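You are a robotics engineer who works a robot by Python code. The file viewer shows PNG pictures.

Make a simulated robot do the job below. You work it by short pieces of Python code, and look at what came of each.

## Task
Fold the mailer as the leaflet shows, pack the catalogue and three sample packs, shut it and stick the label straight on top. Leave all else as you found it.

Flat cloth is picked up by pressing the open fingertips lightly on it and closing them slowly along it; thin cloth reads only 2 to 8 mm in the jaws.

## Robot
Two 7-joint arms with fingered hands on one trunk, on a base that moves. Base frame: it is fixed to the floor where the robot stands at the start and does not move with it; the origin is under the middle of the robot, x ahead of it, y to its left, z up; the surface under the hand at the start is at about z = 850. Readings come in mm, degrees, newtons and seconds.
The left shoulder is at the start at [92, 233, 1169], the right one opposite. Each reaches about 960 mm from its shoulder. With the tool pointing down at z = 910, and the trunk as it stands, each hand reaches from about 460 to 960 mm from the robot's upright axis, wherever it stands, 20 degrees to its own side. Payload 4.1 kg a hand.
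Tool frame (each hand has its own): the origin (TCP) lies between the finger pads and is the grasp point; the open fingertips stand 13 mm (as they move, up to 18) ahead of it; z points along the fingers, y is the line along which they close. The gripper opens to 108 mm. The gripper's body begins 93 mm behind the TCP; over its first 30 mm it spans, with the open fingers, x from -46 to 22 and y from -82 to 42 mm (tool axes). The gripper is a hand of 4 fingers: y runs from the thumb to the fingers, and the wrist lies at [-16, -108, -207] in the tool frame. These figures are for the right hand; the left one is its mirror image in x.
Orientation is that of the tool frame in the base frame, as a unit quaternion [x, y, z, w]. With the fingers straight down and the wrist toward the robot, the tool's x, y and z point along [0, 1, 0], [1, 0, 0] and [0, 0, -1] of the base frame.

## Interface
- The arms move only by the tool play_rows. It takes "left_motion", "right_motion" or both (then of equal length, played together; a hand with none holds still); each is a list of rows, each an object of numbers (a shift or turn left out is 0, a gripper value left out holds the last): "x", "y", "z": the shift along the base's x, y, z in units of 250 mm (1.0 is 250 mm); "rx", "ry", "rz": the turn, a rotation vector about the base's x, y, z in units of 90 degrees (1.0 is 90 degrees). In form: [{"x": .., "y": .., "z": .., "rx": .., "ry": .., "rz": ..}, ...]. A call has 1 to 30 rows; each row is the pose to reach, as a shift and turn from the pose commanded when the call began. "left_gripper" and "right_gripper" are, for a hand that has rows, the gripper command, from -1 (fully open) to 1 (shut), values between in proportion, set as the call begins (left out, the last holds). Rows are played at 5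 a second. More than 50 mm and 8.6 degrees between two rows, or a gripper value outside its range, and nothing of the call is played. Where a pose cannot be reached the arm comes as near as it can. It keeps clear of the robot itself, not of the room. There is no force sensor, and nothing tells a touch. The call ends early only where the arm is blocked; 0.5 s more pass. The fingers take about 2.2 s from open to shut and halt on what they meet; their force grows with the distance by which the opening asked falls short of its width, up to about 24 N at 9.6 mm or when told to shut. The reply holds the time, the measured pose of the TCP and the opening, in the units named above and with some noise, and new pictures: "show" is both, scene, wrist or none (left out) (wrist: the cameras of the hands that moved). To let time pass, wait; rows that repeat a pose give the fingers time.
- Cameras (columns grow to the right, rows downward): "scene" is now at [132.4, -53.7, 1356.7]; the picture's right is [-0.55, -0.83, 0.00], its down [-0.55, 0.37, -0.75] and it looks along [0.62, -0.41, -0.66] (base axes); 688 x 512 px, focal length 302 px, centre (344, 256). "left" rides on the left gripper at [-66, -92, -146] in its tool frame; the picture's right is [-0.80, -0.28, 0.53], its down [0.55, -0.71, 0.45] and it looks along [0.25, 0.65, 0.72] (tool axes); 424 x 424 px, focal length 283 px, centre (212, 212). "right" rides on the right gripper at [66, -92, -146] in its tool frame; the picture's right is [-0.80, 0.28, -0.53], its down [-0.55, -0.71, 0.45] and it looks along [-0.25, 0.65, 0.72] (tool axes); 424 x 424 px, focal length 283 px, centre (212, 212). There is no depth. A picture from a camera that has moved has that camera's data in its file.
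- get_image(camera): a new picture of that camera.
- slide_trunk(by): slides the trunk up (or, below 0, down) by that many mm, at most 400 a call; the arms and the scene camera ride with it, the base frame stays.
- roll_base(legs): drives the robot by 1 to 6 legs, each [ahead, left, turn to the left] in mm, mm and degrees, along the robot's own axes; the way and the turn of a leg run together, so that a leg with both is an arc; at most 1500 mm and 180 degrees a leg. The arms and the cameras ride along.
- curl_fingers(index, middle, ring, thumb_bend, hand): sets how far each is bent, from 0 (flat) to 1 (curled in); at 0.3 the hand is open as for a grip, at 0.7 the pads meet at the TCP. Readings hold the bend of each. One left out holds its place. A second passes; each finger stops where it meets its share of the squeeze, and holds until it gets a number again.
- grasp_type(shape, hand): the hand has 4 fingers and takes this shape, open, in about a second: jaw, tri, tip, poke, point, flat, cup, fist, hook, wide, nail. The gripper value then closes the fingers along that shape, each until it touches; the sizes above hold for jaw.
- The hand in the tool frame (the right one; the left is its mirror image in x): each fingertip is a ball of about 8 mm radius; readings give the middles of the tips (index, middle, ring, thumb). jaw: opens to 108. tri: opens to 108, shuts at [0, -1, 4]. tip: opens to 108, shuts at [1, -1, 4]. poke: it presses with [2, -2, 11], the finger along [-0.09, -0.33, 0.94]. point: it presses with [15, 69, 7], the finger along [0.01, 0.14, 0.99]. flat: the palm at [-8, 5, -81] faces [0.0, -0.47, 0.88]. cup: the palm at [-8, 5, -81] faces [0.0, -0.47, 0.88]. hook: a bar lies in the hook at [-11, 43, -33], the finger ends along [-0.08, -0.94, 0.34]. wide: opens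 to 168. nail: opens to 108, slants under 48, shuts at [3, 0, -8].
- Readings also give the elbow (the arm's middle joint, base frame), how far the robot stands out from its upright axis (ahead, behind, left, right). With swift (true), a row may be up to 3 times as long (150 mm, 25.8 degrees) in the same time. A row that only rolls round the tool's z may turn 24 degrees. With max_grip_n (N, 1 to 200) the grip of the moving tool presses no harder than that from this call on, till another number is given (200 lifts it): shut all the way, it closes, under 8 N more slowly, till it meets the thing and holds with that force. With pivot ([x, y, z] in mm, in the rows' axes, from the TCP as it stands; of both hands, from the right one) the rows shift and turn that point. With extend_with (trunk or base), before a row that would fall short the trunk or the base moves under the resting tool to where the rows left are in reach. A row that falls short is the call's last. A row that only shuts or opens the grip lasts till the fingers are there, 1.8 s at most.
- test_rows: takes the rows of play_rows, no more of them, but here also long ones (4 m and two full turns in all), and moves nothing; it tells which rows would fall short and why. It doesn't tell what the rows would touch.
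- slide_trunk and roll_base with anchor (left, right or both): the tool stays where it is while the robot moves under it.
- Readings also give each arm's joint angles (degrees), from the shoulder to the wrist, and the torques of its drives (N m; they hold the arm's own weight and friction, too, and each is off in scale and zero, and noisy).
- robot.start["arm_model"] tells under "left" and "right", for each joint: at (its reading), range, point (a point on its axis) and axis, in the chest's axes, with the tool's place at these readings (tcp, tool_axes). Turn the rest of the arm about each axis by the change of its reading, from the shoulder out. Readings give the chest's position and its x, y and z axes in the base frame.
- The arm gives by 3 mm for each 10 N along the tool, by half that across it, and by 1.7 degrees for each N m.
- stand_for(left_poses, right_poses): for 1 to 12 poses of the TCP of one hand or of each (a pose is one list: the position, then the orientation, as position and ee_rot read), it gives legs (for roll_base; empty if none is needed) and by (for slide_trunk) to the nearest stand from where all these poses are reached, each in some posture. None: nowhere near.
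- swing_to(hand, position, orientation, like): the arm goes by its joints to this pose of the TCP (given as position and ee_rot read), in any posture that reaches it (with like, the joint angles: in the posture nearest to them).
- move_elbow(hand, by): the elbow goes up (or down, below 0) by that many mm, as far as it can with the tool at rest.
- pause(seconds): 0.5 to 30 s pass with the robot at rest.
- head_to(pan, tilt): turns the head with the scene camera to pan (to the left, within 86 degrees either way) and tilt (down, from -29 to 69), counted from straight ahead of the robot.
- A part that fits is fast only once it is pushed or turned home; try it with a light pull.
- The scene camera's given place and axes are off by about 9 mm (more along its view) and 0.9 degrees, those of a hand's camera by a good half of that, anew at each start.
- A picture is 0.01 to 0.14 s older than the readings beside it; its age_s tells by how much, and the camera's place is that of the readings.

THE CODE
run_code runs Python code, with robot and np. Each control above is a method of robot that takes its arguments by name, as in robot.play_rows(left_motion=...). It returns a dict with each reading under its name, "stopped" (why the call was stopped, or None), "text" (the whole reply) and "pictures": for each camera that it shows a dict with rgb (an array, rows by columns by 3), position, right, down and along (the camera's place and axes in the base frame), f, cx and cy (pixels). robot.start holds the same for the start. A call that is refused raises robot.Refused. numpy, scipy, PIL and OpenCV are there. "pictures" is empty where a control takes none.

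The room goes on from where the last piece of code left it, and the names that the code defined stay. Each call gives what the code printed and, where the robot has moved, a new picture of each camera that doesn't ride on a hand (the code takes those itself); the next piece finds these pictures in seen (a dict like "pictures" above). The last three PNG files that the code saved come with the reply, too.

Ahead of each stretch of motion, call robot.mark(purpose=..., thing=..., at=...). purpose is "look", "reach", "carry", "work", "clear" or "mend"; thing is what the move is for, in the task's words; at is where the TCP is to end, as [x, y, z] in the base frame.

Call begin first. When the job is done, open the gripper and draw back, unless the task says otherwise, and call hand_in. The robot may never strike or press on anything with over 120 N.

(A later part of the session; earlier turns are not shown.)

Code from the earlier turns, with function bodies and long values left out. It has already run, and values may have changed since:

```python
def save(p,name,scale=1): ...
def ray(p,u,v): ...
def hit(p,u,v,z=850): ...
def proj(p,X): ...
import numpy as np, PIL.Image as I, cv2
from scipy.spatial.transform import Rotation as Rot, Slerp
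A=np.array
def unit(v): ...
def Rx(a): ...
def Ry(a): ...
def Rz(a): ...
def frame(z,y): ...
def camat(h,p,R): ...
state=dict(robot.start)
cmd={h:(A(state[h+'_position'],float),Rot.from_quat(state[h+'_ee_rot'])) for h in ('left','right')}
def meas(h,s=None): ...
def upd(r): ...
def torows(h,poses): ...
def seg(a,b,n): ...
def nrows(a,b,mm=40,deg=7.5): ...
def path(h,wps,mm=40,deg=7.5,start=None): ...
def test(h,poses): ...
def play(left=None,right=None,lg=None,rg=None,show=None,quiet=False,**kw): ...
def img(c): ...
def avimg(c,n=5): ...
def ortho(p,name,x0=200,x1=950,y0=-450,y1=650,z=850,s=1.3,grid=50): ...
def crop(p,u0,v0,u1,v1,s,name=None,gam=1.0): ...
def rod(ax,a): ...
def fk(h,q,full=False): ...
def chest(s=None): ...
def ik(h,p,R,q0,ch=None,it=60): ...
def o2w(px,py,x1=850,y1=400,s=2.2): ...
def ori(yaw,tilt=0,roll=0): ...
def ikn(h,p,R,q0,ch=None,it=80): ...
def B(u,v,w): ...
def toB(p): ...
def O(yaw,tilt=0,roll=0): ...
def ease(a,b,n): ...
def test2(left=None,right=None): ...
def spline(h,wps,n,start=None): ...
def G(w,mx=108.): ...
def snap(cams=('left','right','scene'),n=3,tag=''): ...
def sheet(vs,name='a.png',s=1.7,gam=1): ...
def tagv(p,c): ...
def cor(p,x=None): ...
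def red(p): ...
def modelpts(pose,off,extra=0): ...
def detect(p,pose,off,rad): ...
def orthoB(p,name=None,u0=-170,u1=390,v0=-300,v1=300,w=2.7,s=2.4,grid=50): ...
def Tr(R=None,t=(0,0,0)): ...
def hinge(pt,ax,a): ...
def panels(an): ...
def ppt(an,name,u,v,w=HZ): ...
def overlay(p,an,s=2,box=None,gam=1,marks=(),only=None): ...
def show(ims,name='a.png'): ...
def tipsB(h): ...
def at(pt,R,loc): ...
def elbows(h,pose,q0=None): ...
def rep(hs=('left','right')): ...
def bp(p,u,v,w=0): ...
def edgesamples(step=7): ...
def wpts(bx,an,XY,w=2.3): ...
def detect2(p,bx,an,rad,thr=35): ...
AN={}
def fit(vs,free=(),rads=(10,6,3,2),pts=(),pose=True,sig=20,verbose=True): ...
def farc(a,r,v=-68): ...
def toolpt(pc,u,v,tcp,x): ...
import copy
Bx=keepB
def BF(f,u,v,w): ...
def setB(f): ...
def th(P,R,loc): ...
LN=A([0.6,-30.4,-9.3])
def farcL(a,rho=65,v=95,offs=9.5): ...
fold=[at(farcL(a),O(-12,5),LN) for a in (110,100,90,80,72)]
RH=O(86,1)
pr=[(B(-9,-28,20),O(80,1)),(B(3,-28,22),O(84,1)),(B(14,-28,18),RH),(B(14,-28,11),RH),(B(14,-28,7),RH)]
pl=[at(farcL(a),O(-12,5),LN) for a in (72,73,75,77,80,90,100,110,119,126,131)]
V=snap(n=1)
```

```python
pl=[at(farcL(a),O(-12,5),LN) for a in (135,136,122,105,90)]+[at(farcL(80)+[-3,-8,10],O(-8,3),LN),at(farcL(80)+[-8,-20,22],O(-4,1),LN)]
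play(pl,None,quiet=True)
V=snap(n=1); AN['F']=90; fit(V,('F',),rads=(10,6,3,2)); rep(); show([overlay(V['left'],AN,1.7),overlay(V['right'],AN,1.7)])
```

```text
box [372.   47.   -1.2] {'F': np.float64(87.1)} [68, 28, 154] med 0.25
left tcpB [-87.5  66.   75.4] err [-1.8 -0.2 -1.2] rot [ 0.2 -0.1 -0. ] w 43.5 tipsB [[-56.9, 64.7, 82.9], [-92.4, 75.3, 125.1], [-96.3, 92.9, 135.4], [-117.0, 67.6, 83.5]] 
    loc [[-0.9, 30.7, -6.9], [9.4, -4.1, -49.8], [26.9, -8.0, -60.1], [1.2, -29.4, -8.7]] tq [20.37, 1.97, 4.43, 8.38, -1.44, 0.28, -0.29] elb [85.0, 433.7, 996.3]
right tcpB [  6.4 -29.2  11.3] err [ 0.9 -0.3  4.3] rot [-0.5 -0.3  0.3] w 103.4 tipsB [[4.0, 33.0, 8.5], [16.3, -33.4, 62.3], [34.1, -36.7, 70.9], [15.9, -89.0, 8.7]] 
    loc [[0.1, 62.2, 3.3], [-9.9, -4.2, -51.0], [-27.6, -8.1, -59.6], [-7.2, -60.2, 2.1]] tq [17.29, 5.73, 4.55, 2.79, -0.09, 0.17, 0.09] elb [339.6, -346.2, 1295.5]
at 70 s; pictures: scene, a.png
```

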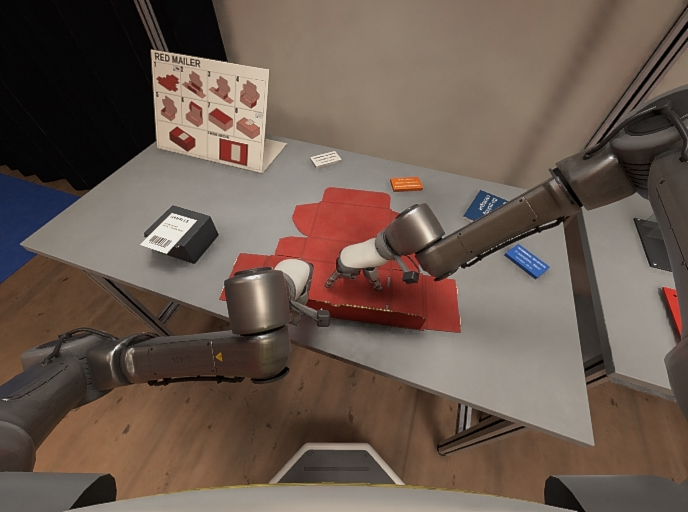

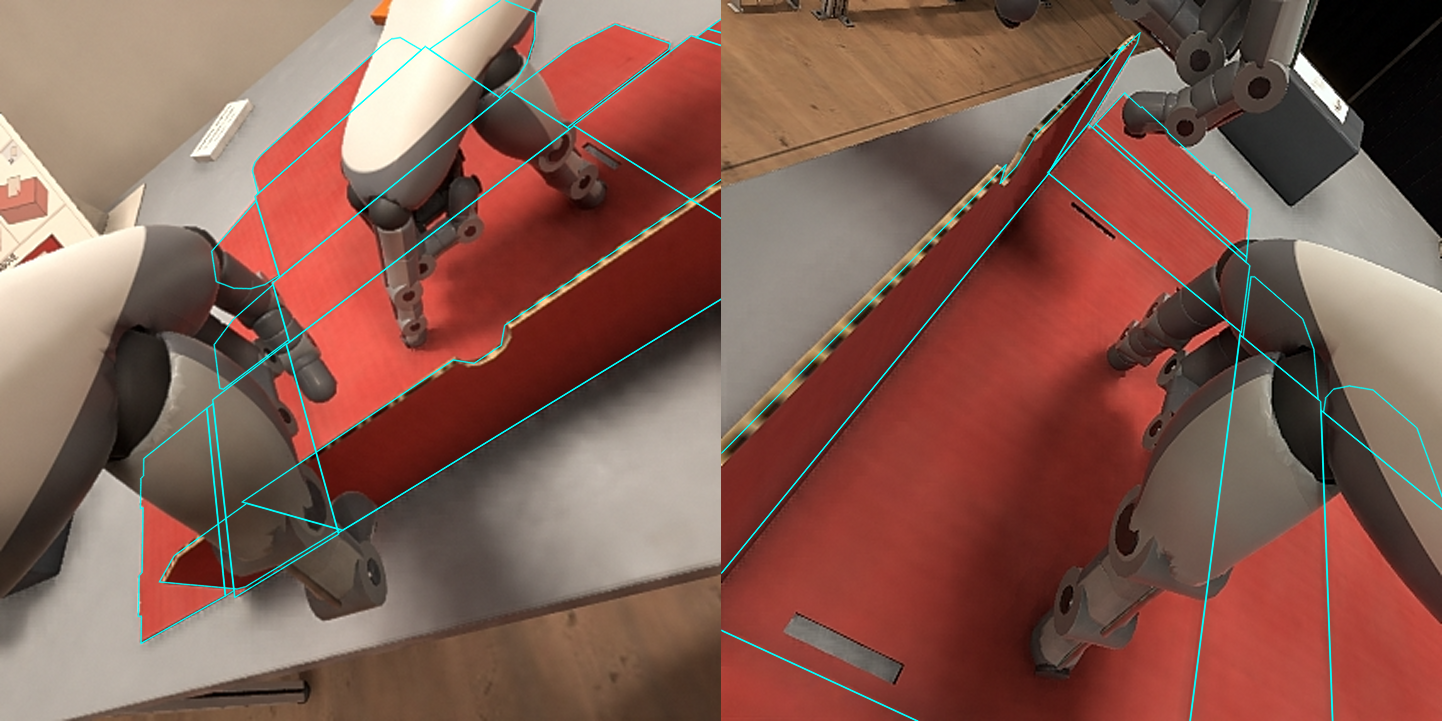

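```python
RI=A([0,28.9,-6.7])
def wallF(a,rho,v): a=np.radians(a); return A([-76.3-rho*np.cos(a),v,1+rho*np.sin(a)])
pin=(B(*wallF(87,58,-38)),O(0,3))
pl=spline('left',[(B(-82,10,88),O(0,3)),(B(-80,-36,74),O(0,3))],10)+[pin]
RW=O(35,-18)
pr=spline('right',[(B(15,-45,60),O(80,0)),(B(130,-140,105),O(55,-8)),at((305,-140,115),RW,RI)],11)
test2(pl,pr)
tip_=[(B(*wallF(a,55.5,-38)),O(0,3+(87-a)*0.5)) for a in (85,80,74,67)]
test2(pl+tip_,pr+[at((305,-140,35),RW,RI)]*4)
test2(None,pr+[at((305,-140,20),RW,RI)])
```

```text
every row is in reach
left fingertips at the last pose, as now bent (base frame): [[320.0, 9.0, 919.0], [284.0, 21.0, 961.0], [280.0, 38.0, 970.0], [260.0, 12.0, 917.0]]
right fingertips at the last pose, as now bent (base frame): [[697.0, -84.0, 947.0], [665.0, -118.0, 1019.0], [673.0, -133.0, 1027.0], [604.0, -155.0, 986.0]]
every row is in reach
left fingertips at the last pose, as now bent (base frame): [[300.0, 9.0, 917.0], [257.0, 21.0, 952.0], [251.0, 38.0, 960.0], [241.0, 13.0, 905.0]]
right fingertips at the last pose, as now bent (base frame): [[697.0, -84.0, 867.0], [665.0, -118.0, 939.0], [673.0, -133.0, 947.0], [604.0, -155.0, 906.0]]
every row is in reach
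right fingertips at the last pose, as now bent (base frame): [[697.0, -84.0, 852.0], [665.0, -118.0, 924.0], [673.0, -133.0, 932.0], [604.0, -155.0, 891.0]]
at 70 s; pictures: scene
```

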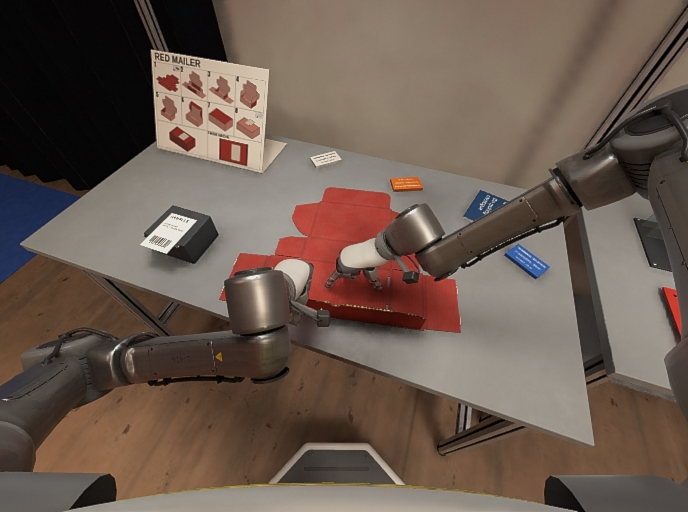

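```python
robot.mark(purpose="reach",thing="mailer's front wall and lid",at=pin[0].round().tolist())
r=robot.grasp_type(shape='jaw',hand='left'); upd(r)
pl=[cmd['left']]*2+pl
pr=spline('right',[(B(12,-38,55),O(82,0)),(B(130,-140,100),O(55,-8)),at((305,-140,95),RW,RI)],13)
play(pl,pr,lg=G(26),rg=G(44),quiet=True); rep()
V=snap(n=1); fit(V,('F',),rads=(6,3,2)); show([overlay(V['left'],AN,1.7),overlay(V['right'],AN,1.7)])
```

```text
left tcpB [-80.1 -38.3  59.7] err [-0.8 -0.3  0.8] rot [0.2 0.2 0.3] w 26.6 tipsB [[-58.5, -46.5, 57.0], [-59.1, -27.8, 56.2], [-59.3, -11.3, 60.0], [-101.8, -37.6, 55.5]] 
    loc [[-8.3, 21.4, 3.7], [10.4, 20.9, 4.5], [26.9, 20.9, 0.8], [0.8, -21.9, 3.2]] tq [20.12, -1.44, 4.69, 8.36, -1.49, 0.28, -0.3] elb [120.4, 326.1, 974.9]
right tcpB [ 281.2 -156.1   99.5] err [0.4 0.8 1.9] rot [0.1 0.1 0.2] w 45.0 tipsB [[306.6, -138.0, 96.5], [296.6, -157.5, 149.3], [305.3, -172.2, 158.9], [260.4, -172.5, 117.8]] 
    loc [[0.2, 30.6, -6.8], [-9.9, -4.2, -51.0], [-26.9, -8.5, -59.8], [-1.4, -30.8, -9.2]] tq [27.18, 9.06, 5.77, -2.66, -0.79, 0.4, -0.03] elb [349.9, -280.1, 1349.0]
box [374.1  47.   -1. ] {'F': np.float64(59.9)} [87, 81, 207] med 0.46
at 74 s; pictures: scene, a.png
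```

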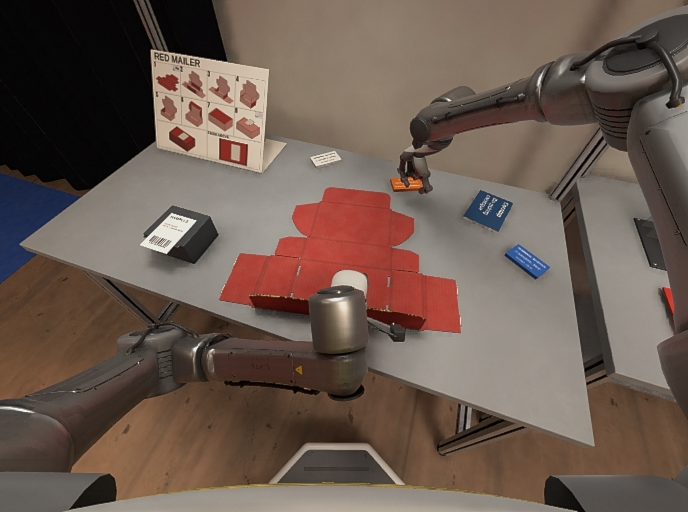

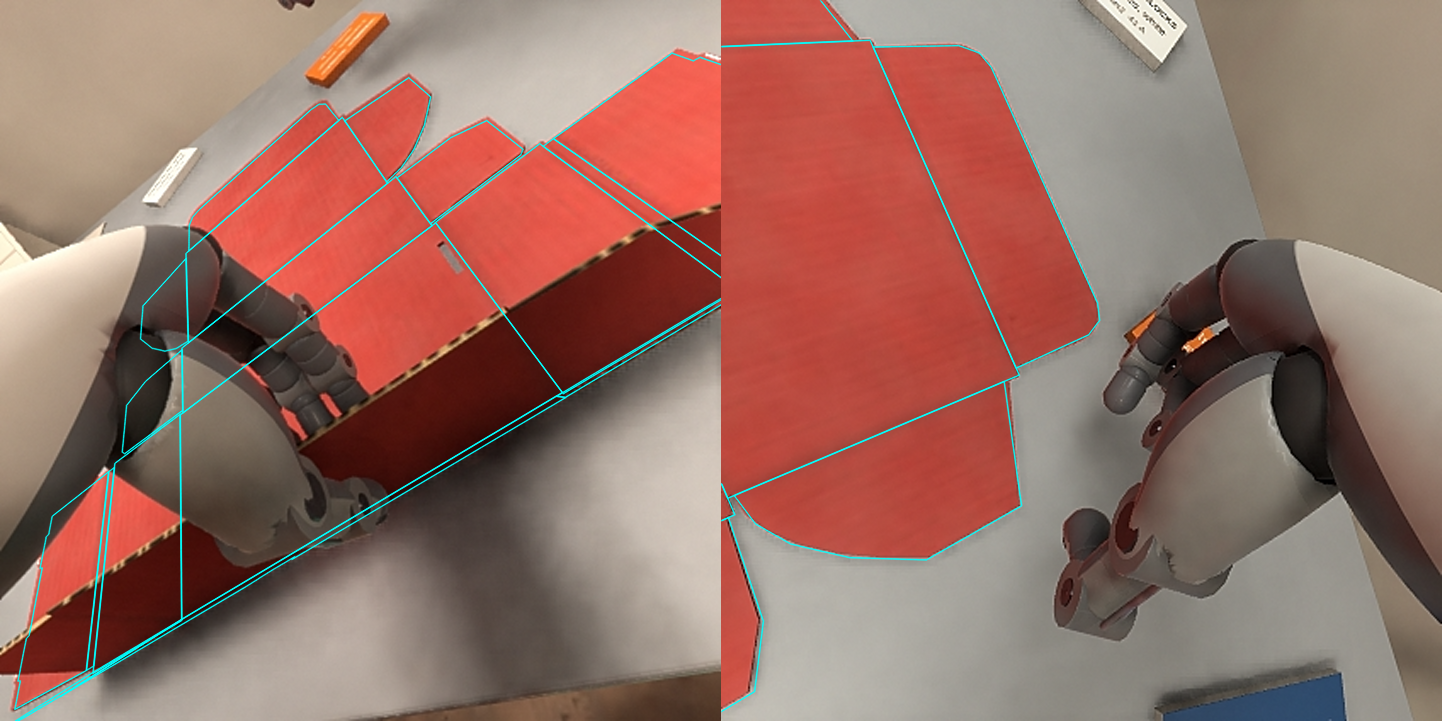

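```python
AN['F']=87; setB((373,47,-1.1))
robot.mark(purpose="work",thing="mailer (rock it to raise the lid's wing)",at=B(*wallF(66,56,-38)).round().tolist())
play([cmd['left']],None,lg=1,quiet=True); rep(('left',))
tip_=[(B(*wallF(a,rho,-38)),O(0,3+(87-a)*0.5)) for a,rho in ((86,56),(82,55),(77,55),(71,55),(66,55))]
play(tip_,None,quiet=True); rep(('left',))
V=snap(n=1); show([overlay(V['left'],AN,1.7),overlay(V['right'],AN,1.7)])
```

```text
left tcpB [-80.8 -38.   59.6] err [-0.4 -0.1  0.7] rot [0.  0.2 0.3] w 1.4 tipsB [[-76.0, -47.3, 56.3], [-74.3, -28.9, 57.0], [-76.1, -11.1, 60.3], [-89.3, -39.5, 56.2]] 
    loc [[-9.4, 4.6, 3.5], [9.0, 6.4, 2.9], [26.8, 4.8, -0.5], [-1.5, -8.7, 3.0]] tq [19.92, -1.38, 4.39, 8.39, -1.68, 0.25, -0.25] elb [122.0, 330.2, 971.1]
left tcpB [-99.9 -39.1  54.4] err [-1.2 -1.1  3.2] rot [ 0.1 -0.5 -0. ] w 0.0 tipsB [[-95.4, -48.1, 51.2], [-94.2, -29.6, 52.9], [-96.3, -12.0, 55.4], [-107.6, -40.6, 49.4]] 
    loc [[-9.0, 3.6, 4.2], [9.5, 5.1, 2.8], [27.1, 3.7, -0.1], [-1.5, -8.7, 3.0]] tq [14.29, -0.87, 2.47, 7.63, -0.31, -0.02, -0.31] elb [104.9, 346.4, 966.1]
at 78 s; pictures: scene, a.png
```

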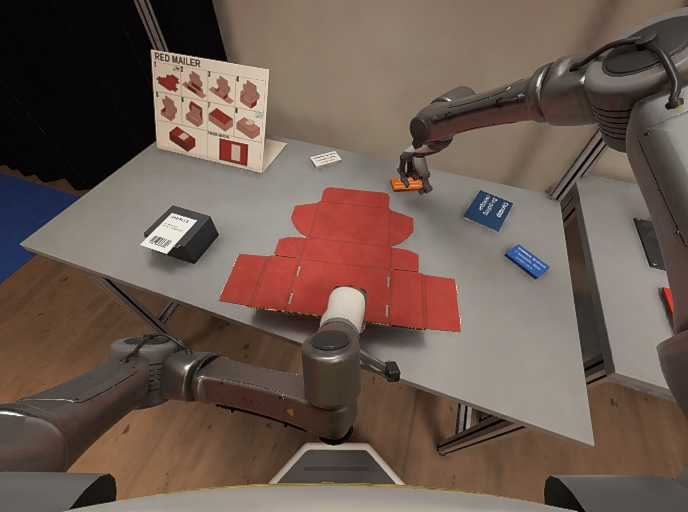

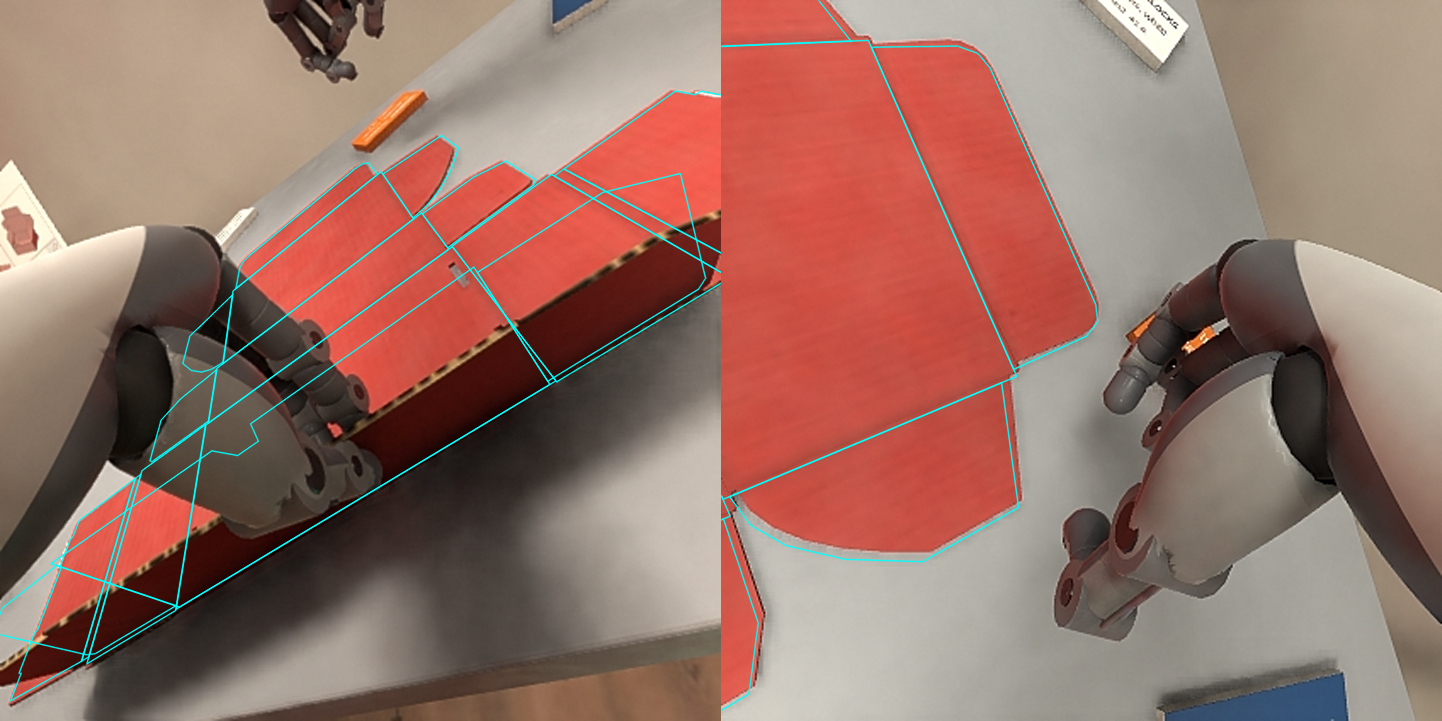

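```python
def rollabout(pose,ang,v0,w0=0):
    Rr=Rot.from_rotvec(Rz(Bx['yaw']).apply([1,0,0])*np.radians(ang)); c=B(0,v0,w0); return (c+Rr.apply(pose[0]-c),Rr*pose[1])
up_=(B(*wallF(87,58.5,-38)),O(0,3))
pl=[(B(*wallF(74,57,-38)),O(0,9)),(B(*wallF(82,58,-38)),O(0,5)),up_]+[rollabout(up_,a,230) for a in (-2.5,-5,-7.5)]
play(pl,None,quiet=True); rep(('left',))
V=snap(n=1); AN.update(rx=-7,dz=28); show([overlay(V['left'],None,1.7),overlay(V['right'],None,1.7)])
```

```text
left tcpB [-79.9 -27.2  94.2] err [-0.5  0.7  0.3] rot [ 0.4 -0.  -0.1] w 0.0 tipsB [[-76.1, -36.7, 91.3], [-74.6, -18.1, 90.5], [-76.1, -0.3, 91.1], [-88.4, -29.1, 91.0]] 
    loc [[-9.0, 3.6, 4.2], [9.5, 5.1, 2.8], [27.1, 3.7, -0.1], [-1.5, -8.7, 3.0]] tq [19.91, -1.14, 3.95, 8.31, -1.59, 0.49, -0.25] elb [113.2, 349.9, 971.6]
at 79 s; pictures: scene, a.png
```

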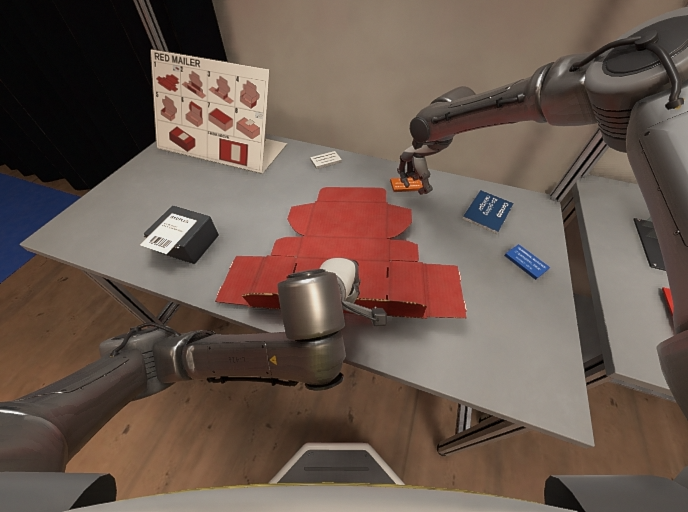

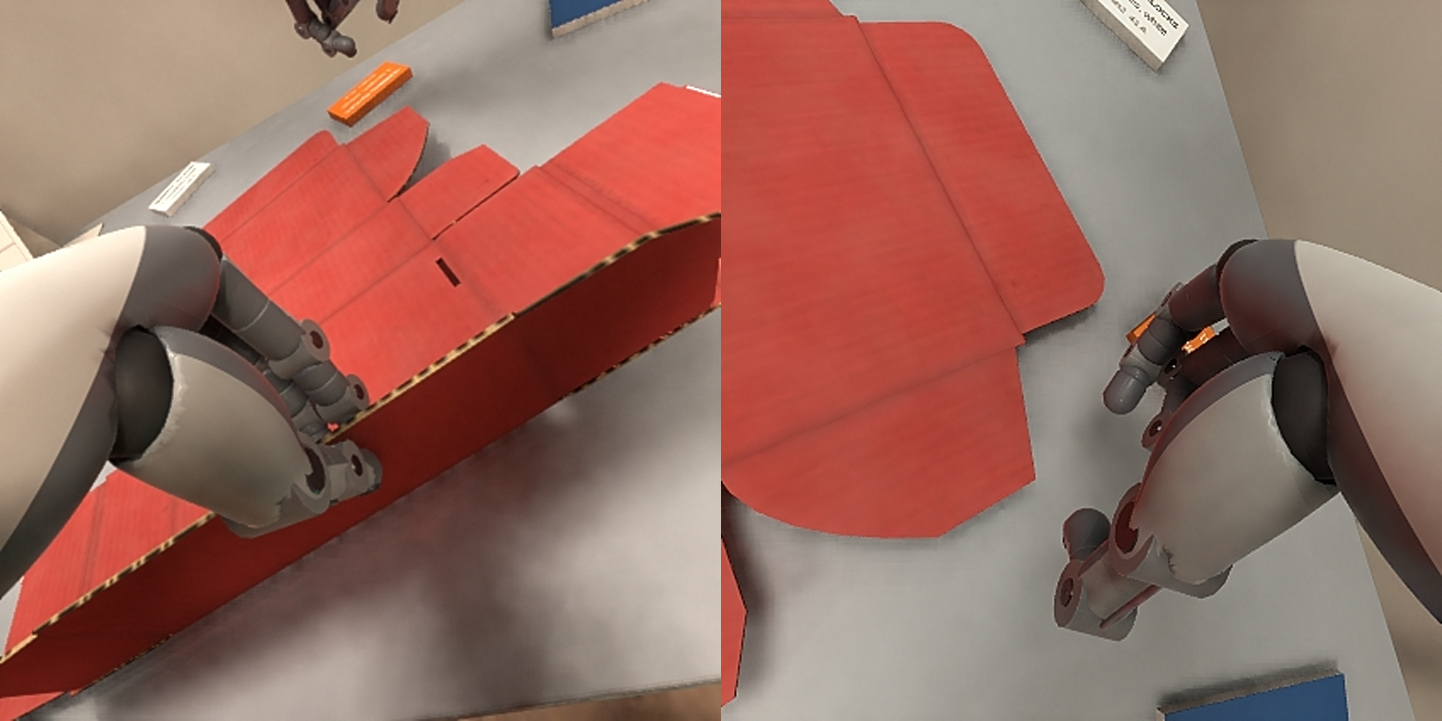

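```python
def tri(*obs):
    M=np.zeros((3,3)); b=np.zeros(3); rs=[]
    for p,u,v in obs:
        c=cor(p); d=ray(c,u,v); Pm=np.eye(3)-np.outer(d,d); M+=Pm; b+=Pm@c['position']; rs.append((Pm,c['position']))
    X=np.linalg.solve(M,b); return toB(X).round(1),round(max(np.linalg.norm(Pm@(X-o)) for Pm,o in rs),1)
def Lp(x,y,s=1.7): return (V['left'],x/s,y/s)
def Rp(x,y,s=1.7): return (V['right'],(x-round(424*s))/s,y/s)
print('wing back corner',tri(Lp(409,106),Rp(1036,479)),'wing front corner',tri(Lp(429,123),Rp(941,537)),'lid corner',tri(Lp(342,146),Rp(1027,344)))
AN.update(rx=-4,dz=22,ry=4,K=0,lid=0); b0=copy.deepcopy(Bx)
fit(V,('rx','ry','dz','K','lid','WR','SR','SL'),rads=(24,16,10,6,3,2),sig=6); print(AN); Bx=b0
```

```text
wing back corner (array([ 277.7, -163.2,   31.2]), np.float64(0.6)) wing front corner (array([ 225.8, -164.8,   32.6]), np.float64(0.0)) lid corner (array([307.8, -93.8,  20.7]), np.float64(2.0))
box [374.2  53.    0.5] {'rx': np.float64(-5.4), 'ry': np.float64(1.8), 'dz': np.float64(22.3), 'K': np.float64(0.5), 'lid': np.float64(-0.9), 'WR': np.float64(0.3), 'SR': np.float64(0.2), 'SL': np.float64(1.5)} [90, 75, 200] med 0.25
{'F': 87, 'rx': np.float64(-5.418061574274858), 'ry': np.float64(1.8332700239622526), 'dz': np.float64(22.29394319268901), 'K': np.float64(0.542633032653265), 'lid': np.float64(-0.8864587071925345), 'WR': np.float64(0.2543968511600072), 'SR': np.float64(0.20439538191846443), 'SL': np.float64(1.4574599448411727)}
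at 79 s; pictures: none, as the robot has not moved
```

```python
RI=A([0.2,30.6,-6.8]); RW=O(28,-24)
robot.mark(purpose="reach",thing="mailer's lid wing",at=at((271,-139,11),RW,RI)[0].round().tolist())
pr=spline('right',[at((305,-136,45),RW,RI),at((300,-135,14),RW,RI)],6)+[at((289,-137,11),RW,RI),at((279,-139,10.5),RW,RI),at((270,-140,10.5),RW,RI)]
pl=[rollabout(up_,-6.5,230)]
print(test('right',pr))
play(pl,pr,quiet=True); rep()
V=snap(n=1); show([overlay(V['left'],None,4,(150,0,330,150)),overlay(V['right'],None,1.7)]); print(state['right_joint angles'])
```

```text
every row is in reach
right fingertips at the last pose, as now bent (base frame): [[640.0, -99.0, 862.0], [632.0, -114.0, 916.0], [640.0, -129.0, 926.0], [591.0, -125.0, 889.0]]
left tcpB [-79.7 -31.3  88. ] err [-0.4 -1.8 -1.4] rot [ 0.1  0.1 -0.2] w 0.0 tipsB [[-75.9, -40.7, 85.0], [-74.4, -22.2, 84.4], [-75.9, -4.4, 85.3], [-88.3, -33.2, 84.7]] 
    loc [[-9.0, 3.6, 4.2], [9.5, 5.1, 2.8], [27.1, 3.7, -0.1], [-1.5, -8.7, 3.0]] tq [21.51, -1.05, 4.86, 8.65, -1.76, 0.52, -0.16] elb [116.0, 347.7, 971.9]
right tcpB [ 243.  -154.2   16.2] err [ 0.   0.4 -0.5] rot [ 0.  -0.  -0.2] w 45.8 tipsB [[270.3, -140.1, 10.9], [262.6, -155.0, 64.5], [270.2, -170.2, 74.3], [222.1, -166.8, 37.1]] 
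    loc [[-0.3, 30.2, -7.6], [-9.9, -4.2, -51.0], [-26.9, -8.5, -59.8], [-1.4, -30.8, -9.2]] tq [25.89, 9.27, 5.92, -2.46, -0.41, 0.0, -0.15] elb [359.1, -254.6, 1311.6]
[91.7, 31.7, -125.2, 67.8, 114.6, -34.6, 24.3]
at 82 s; pictures: scene, a.png
```

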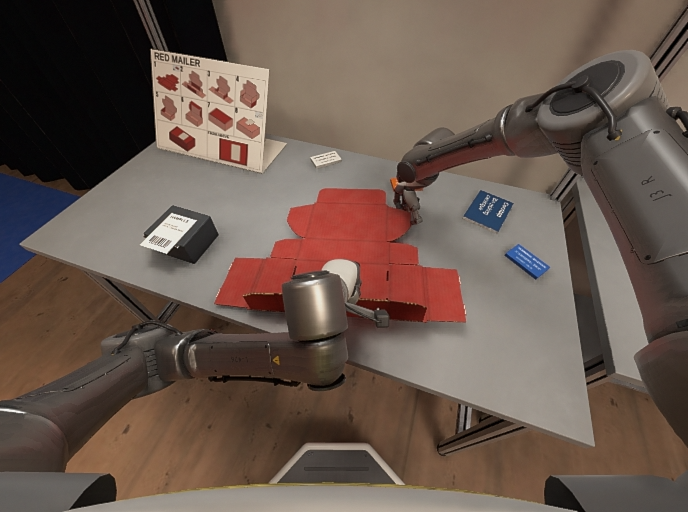

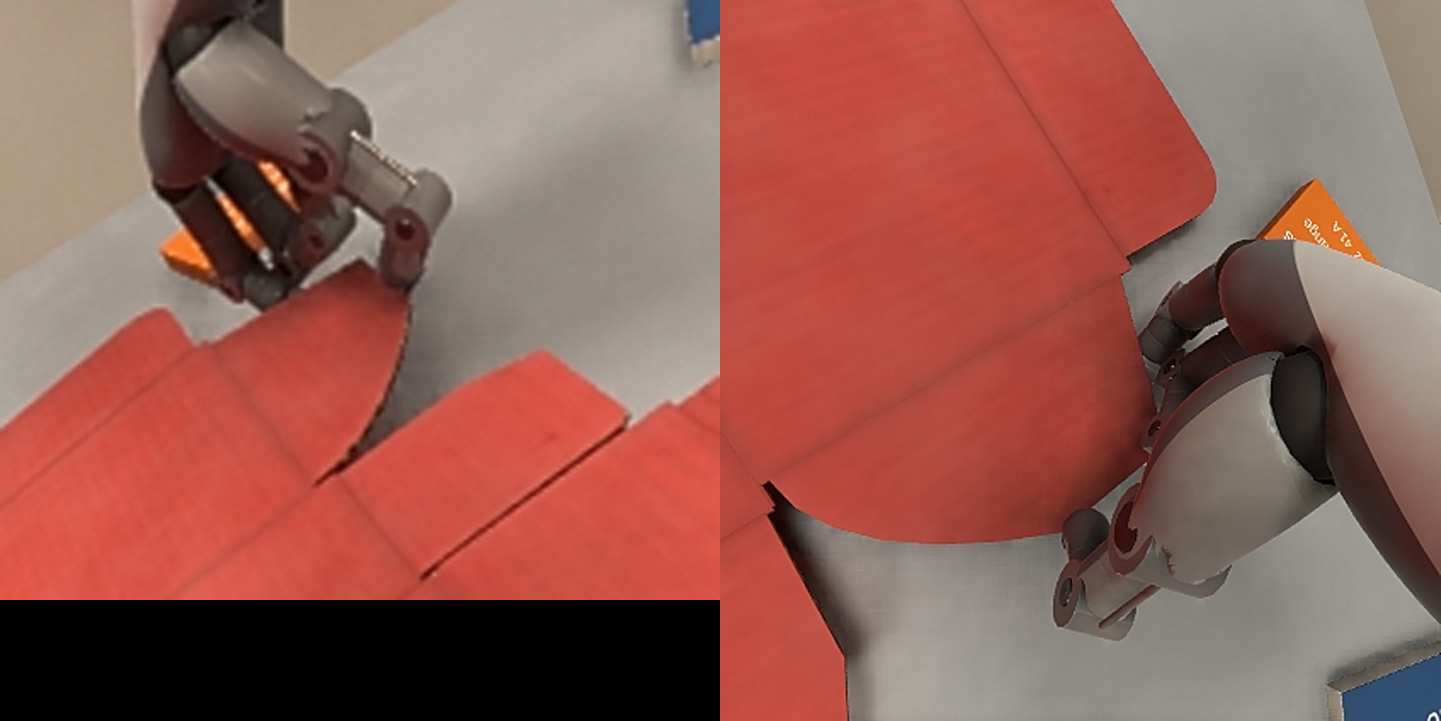

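```python
robot.mark(purpose="reach",thing="mailer's base",at=B(-56,-40,12).round().tolist())
pl=[rollabout(up_,a,230) for a in (-4,-2,-0.5)]
play(pl,[at((269,-143,11),RW,RI),at((268,-146,12),RW,RI),at((267,-148,13),RW,RI)],quiet=True)
pl=[cmd['left']]*3+[(B(-74,-39,56),O(0,2)),(B(-66,-40,48),O(0,1)),(B(-60,-40,36),O(0,0)),(B(-58,-40,24),O(0,0)),(B(-57,-40,16),O(0,0)),(B(-57,-40,11),O(0,0)),(B(-57,-40,8.5),O(0,0))]
play(pl,None,lg=G(46),quiet=True); rep()
V=snap(n=1); AN.clear(); AN.update(F=87,K=3,lid=2,WR=5); fit(V,('K','lid','WR'),rads=(10,6,3,2),sig=6); show([overlay(V['left'],AN,1.7),overlay(V['right'],AN,1.7)])
```

```text
left tcpB [-58.3 -39.7  14.6] err [-1.3  0.3  6.1] rot [-0.1 -0.6  0.2] w 45.2 tipsB [[-29.0, -46.9, 10.2], [-27.3, -29.7, 11.0], [-27.3, -11.2, 14.7], [-90.8, -36.2, 9.7]] 
    loc [[-7.3, 29.3, 4.7], [9.9, 31.0, 3.9], [28.4, 31.2, 0.2], [3.7, -32.5, 4.6]] tq [14.81, -0.22, 1.52, 5.92, 0.17, 0.31, -0.36] elb [118.8, 334.5, 970.8]
right tcpB [ 240.2 -161.7   18.1] err [ 0.3  0.9 -1.1] rot [ 0.1  0.2 -0.3] w 45.2 tipsB [[267.0, -147.6, 13.7], [260.0, -162.7, 66.3], [267.6, -177.9, 76.1], [219.4, -174.3, 39.1]] 
    loc [[0.0, 29.4, -8.4], [-9.9, -4.2, -51.0], [-26.9, -8.5, -59.8], [-1.4, -30.8, -9.2]] tq [26.64, 8.28, 5.57, -2.75, -0.53, -0.08, -0.13] elb [358.2, -260.4, 1315.6]
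box [ 3.665e+02  4.870e+01 -3.000e-01] {'K': np.float64(5.0), 'lid': np.float64(2.3), 'WR': np.float64(1.3)} [88, 40, 193] med 0.3
at 87 s; pictures: scene, a.png
```

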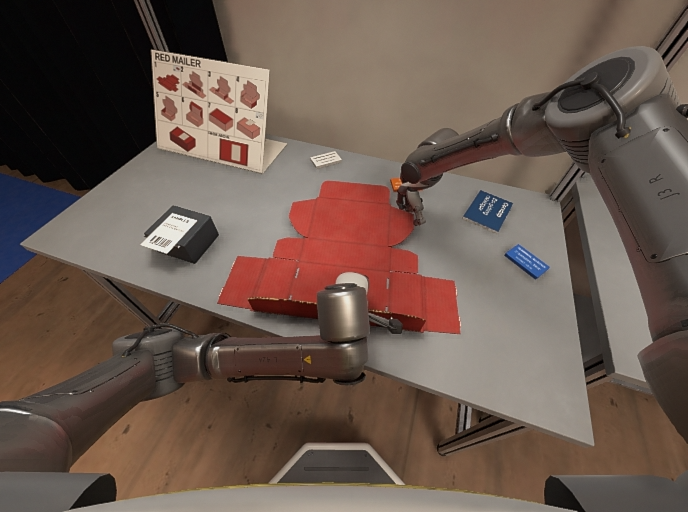

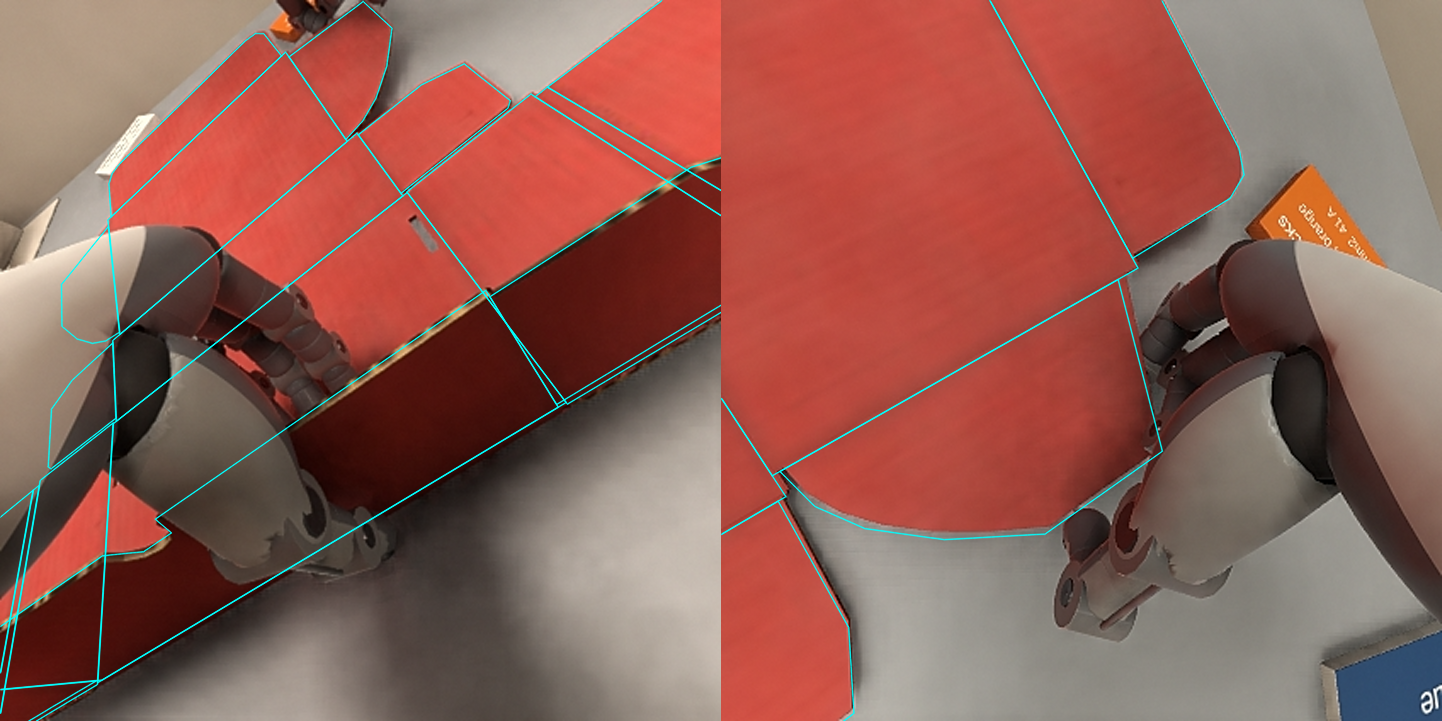

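```python
def karc(g,rho,v=-146,offs=9.5):
    g=np.radians(g); return A([76.3+rho*np.cos(g)+offs*np.sin(g),v,1+rho*np.sin(g)-offs*np.cos(g)])
def RK(g): return O(28,np.interp(g,[6,60,120],[-24,-2,10]))
robot.mark(purpose="work",thing="mailer's back wall",at=at(karc(65,186),RK(65),RI)[0].round().tolist())
pr=[at(karc(g,np.interp(g,[6,25,65],[190,188,185])),RK(g),RI) for g in (9,13,19,26,34,42,50,58,65)]
print(test('right',pr+[at(karc(g,184),RK(g),RI) for g in (75,85,95,105,115)]))
play(None,pr,quiet=True); rep()
V=snap(n=1); AN.update(K=55,lid=20,WR=8); fit(V,('K','lid','WR','tuck'),rads=(24,16,10,6,3,2),sig=8); show([overlay(V['left'],AN,1.7),overlay(V['right'],AN,1.7)]); show([overlay(V['scene'],AN,3,(180,60,520,380))],'b.png')
```

```text
right hand would fall short: row 14 (row 14: joint 3, 4 at its end (1 is at the shoulder); short by 4.0 mm and 0.0 degrees; another posture of the arm reaches the last pose; with extend_with the robot looks for a place from which the rows are in reach)
right fingertips at the last pose, as now bent (base frame): [[372.0, -98.0, 1024.0], [341.0, -126.0, 1061.0], [344.0, -143.0, 1070.0], [319.0, -127.0, 1016.0]]
left tcpB [-52.1 -41.7  14.1] err [-1.  -0.9  5.6] rot [ 0.1 -0.9 -0. ] w 46.2 tipsB [[-21.6, -50.7, 10.8], [-20.9, -32.3, 10.7], [-20.5, -13.8, 14.4], [-82.7, -38.7, 10.2]] 
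    loc [[-8.5, 30.6, 3.8], [9.9, 31.0, 3.9], [28.4, 31.2, 0.2], [2.6, -30.7, 3.4]] tq [16.63, -0.04, 2.27, 5.21, -0.12, 0.15, -0.23] elb [118.6, 338.2, 969.5]
right tcpB [ 134.2 -160.7  159.3] err [-1.9 -0.1  0.9] rot [ 0.2 -0.3 -0.1] w 44.1 tipsB [[159.8, -146.9, 165.7], [135.4, -170.9, 210.3], [139.9, -188.1, 219.2], [107.7, -176.3, 168.9]] 
    loc [[0.2, 29.0, -6.7], [-9.6, -4.3, -51.0], [-26.9, -8.5, -59.8], [-1.4, -30.8, -9.2]] tq [19.66, 6.08, 8.46, 1.51, -0.79, 0.29, -0.08] elb [277.8, -446.1, 1382.4]
box [ 3.673e+02  4.900e+01 -2.000e-01] {'K': np.float64(55.2), 'lid': np.float64(13.2), 'WR': np.float64(7.3), 'tuck': np.float64(3.0)} [27, 45, 182] med 0.31
at 89 s; pictures: scene, a.png, b.png
```

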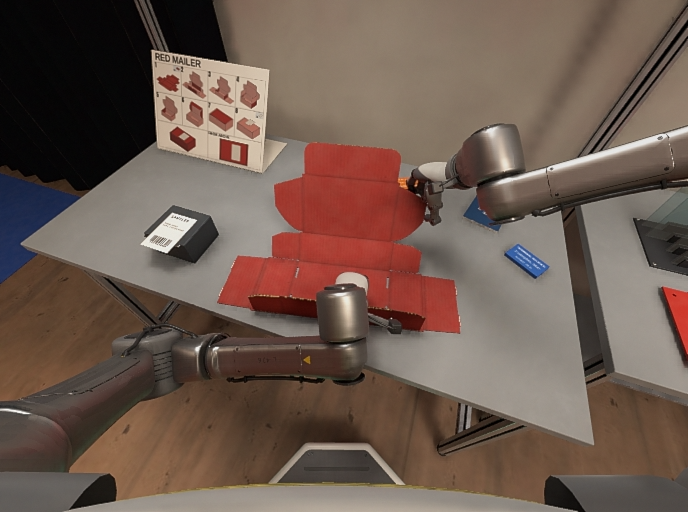

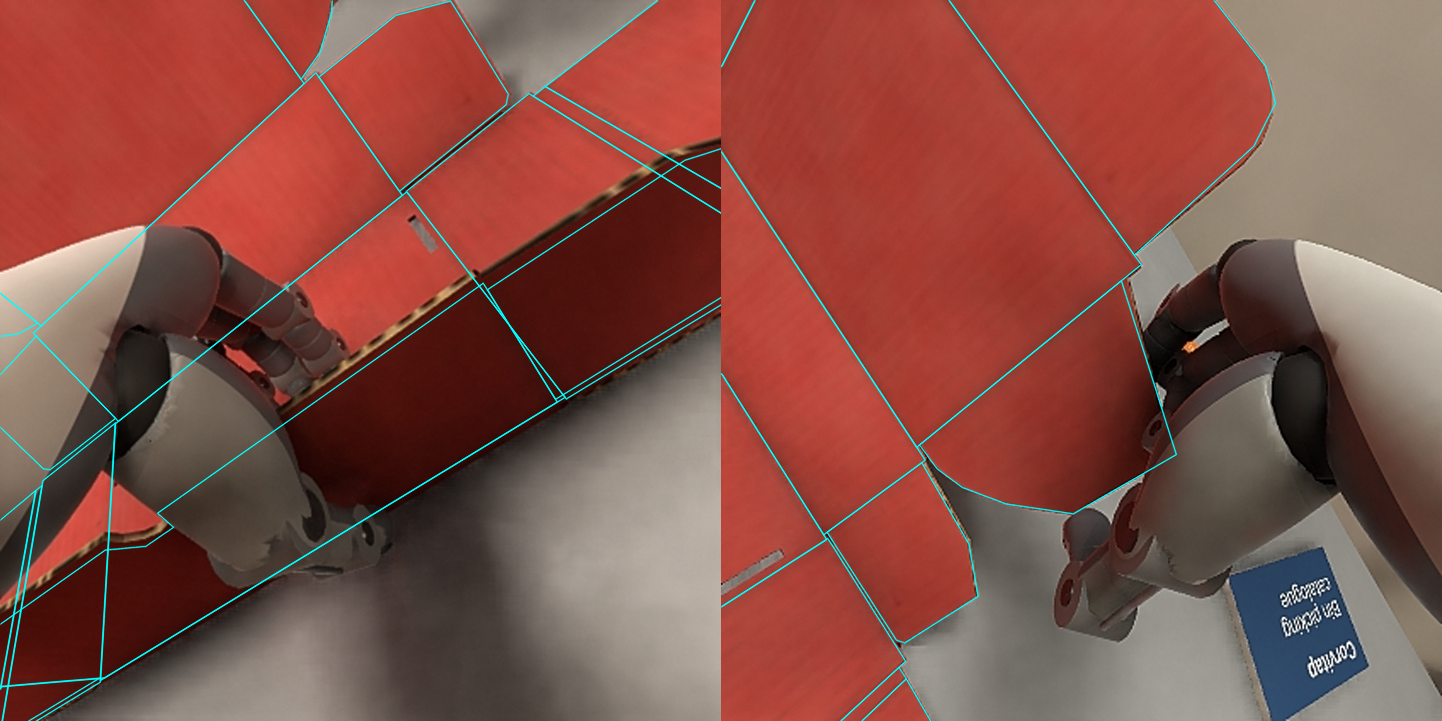

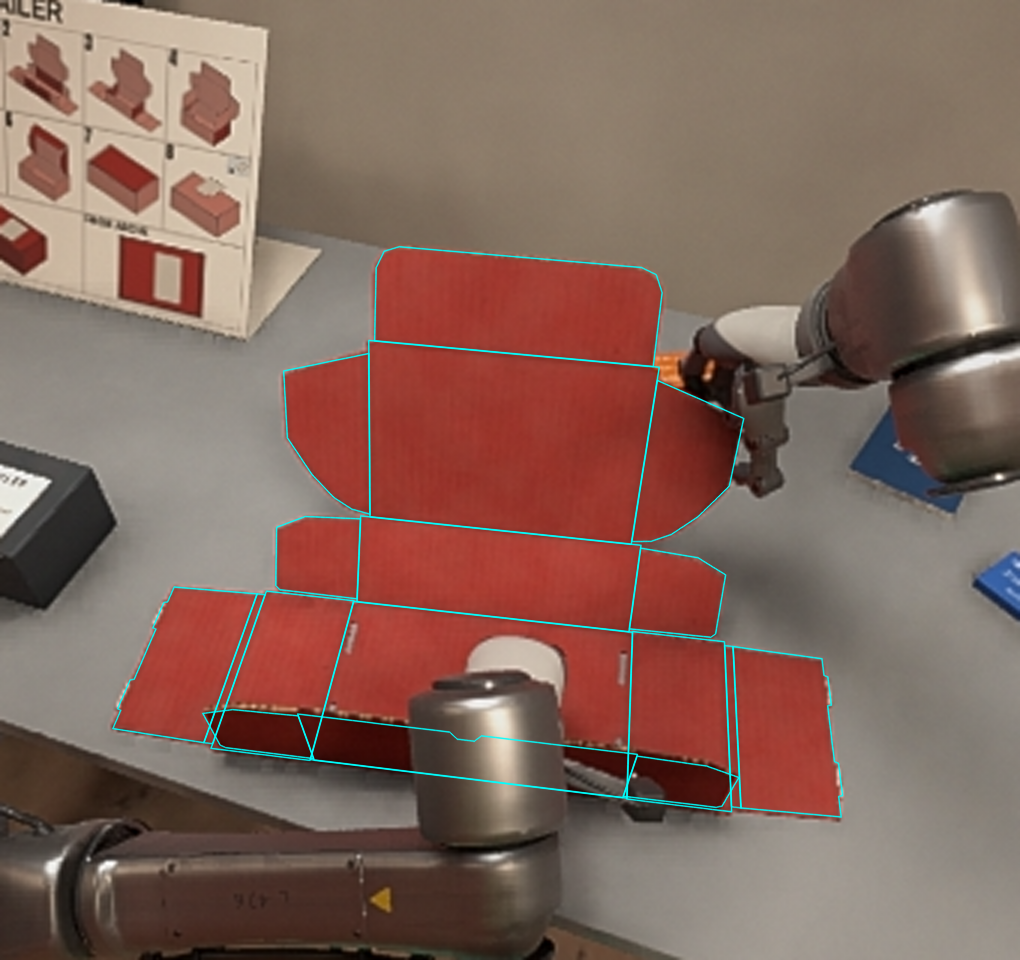

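```python
def RK(g): return O(np.interp(g,[65,120],[28,38]),np.interp(g,[6,60,120],[-24,-2,2]))
pr=[at(karc(g,184),RK(g),RI) for g in (74,83,92,101,109,115)]
print(test('right',pr+[at(karc(119,184),RK(119),RI)]))
play(None,pr,quiet=True); rep()
V=snap(n=1); AN.update(K=103,lid=17,WR=8); fit(V,('K','lid','WR','tuck'),rads=(16,10,6,3,2),sig=5); show([overlay(V['left'],AN,1.7),overlay(V['right'],AN,1.7)]); show([overlay(V['scene'],AN,3,(180,60,520,380))],'b.png'); print(state['right_joint angles'])
```

```text
every row is in reach
right fingertips at the last pose, as now bent (base frame): [[361.0, -98.0, 1018.0], [339.0, -126.0, 1061.0], [347.0, -143.0, 1070.0], [314.0, -136.0, 1018.0]]
left tcpB [-53.6 -43.   13.8] err [-1.6 -1.9  5.3] rot [ 0.2 -1.   0.1] w 46.3 tipsB [[-23.0, -51.9, 10.5], [-22.4, -33.5, 10.5], [-22.0, -15.0, 14.2], [-84.2, -40.0, 9.9]] 
    loc [[-8.5, 30.6, 3.8], [9.9, 31.0, 3.9], [28.4, 31.2, 0.2], [2.6, -30.7, 3.4]] tq [14.68, 0.52, 1.79, 5.09, 0.19, 0.08, -0.21] elb [117.3, 337.2, 972.0]
right tcpB [ -17.9 -162.8  164.4] err [-0.9  1.7  0.3] rot [ 0.1  0.  -0. ] w 44.3 tipsB [[4.9, -145.3, 172.0], [-16.7, -174.1, 215.2], [-9.9, -190.6, 223.9], [-41.9, -182.6, 172.7]] 
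    loc [[0.2, 29.0, -6.7], [-9.6, -4.3, -51.0], [-26.9, -8.5, -59.8], [-1.4, -30.8, -9.2]] tq [13.86, 4.02, 6.42, 3.47, -0.82, -0.15, -0.08] elb [243.8, -477.2, 1409.9]
box [366.4  49.4  -0.5] {'K': np.float64(107.6), 'lid': np.float64(10.3), 'WR': np.float64(6.7), 'tuck': np.float64(3.0)} [21, 52, 77] med 0.26
[100.0, 72.0, -132.0, 143.9, 9.3, -43.2, 102.2]
at 92 s; pictures: scene, a.png, b.png
```

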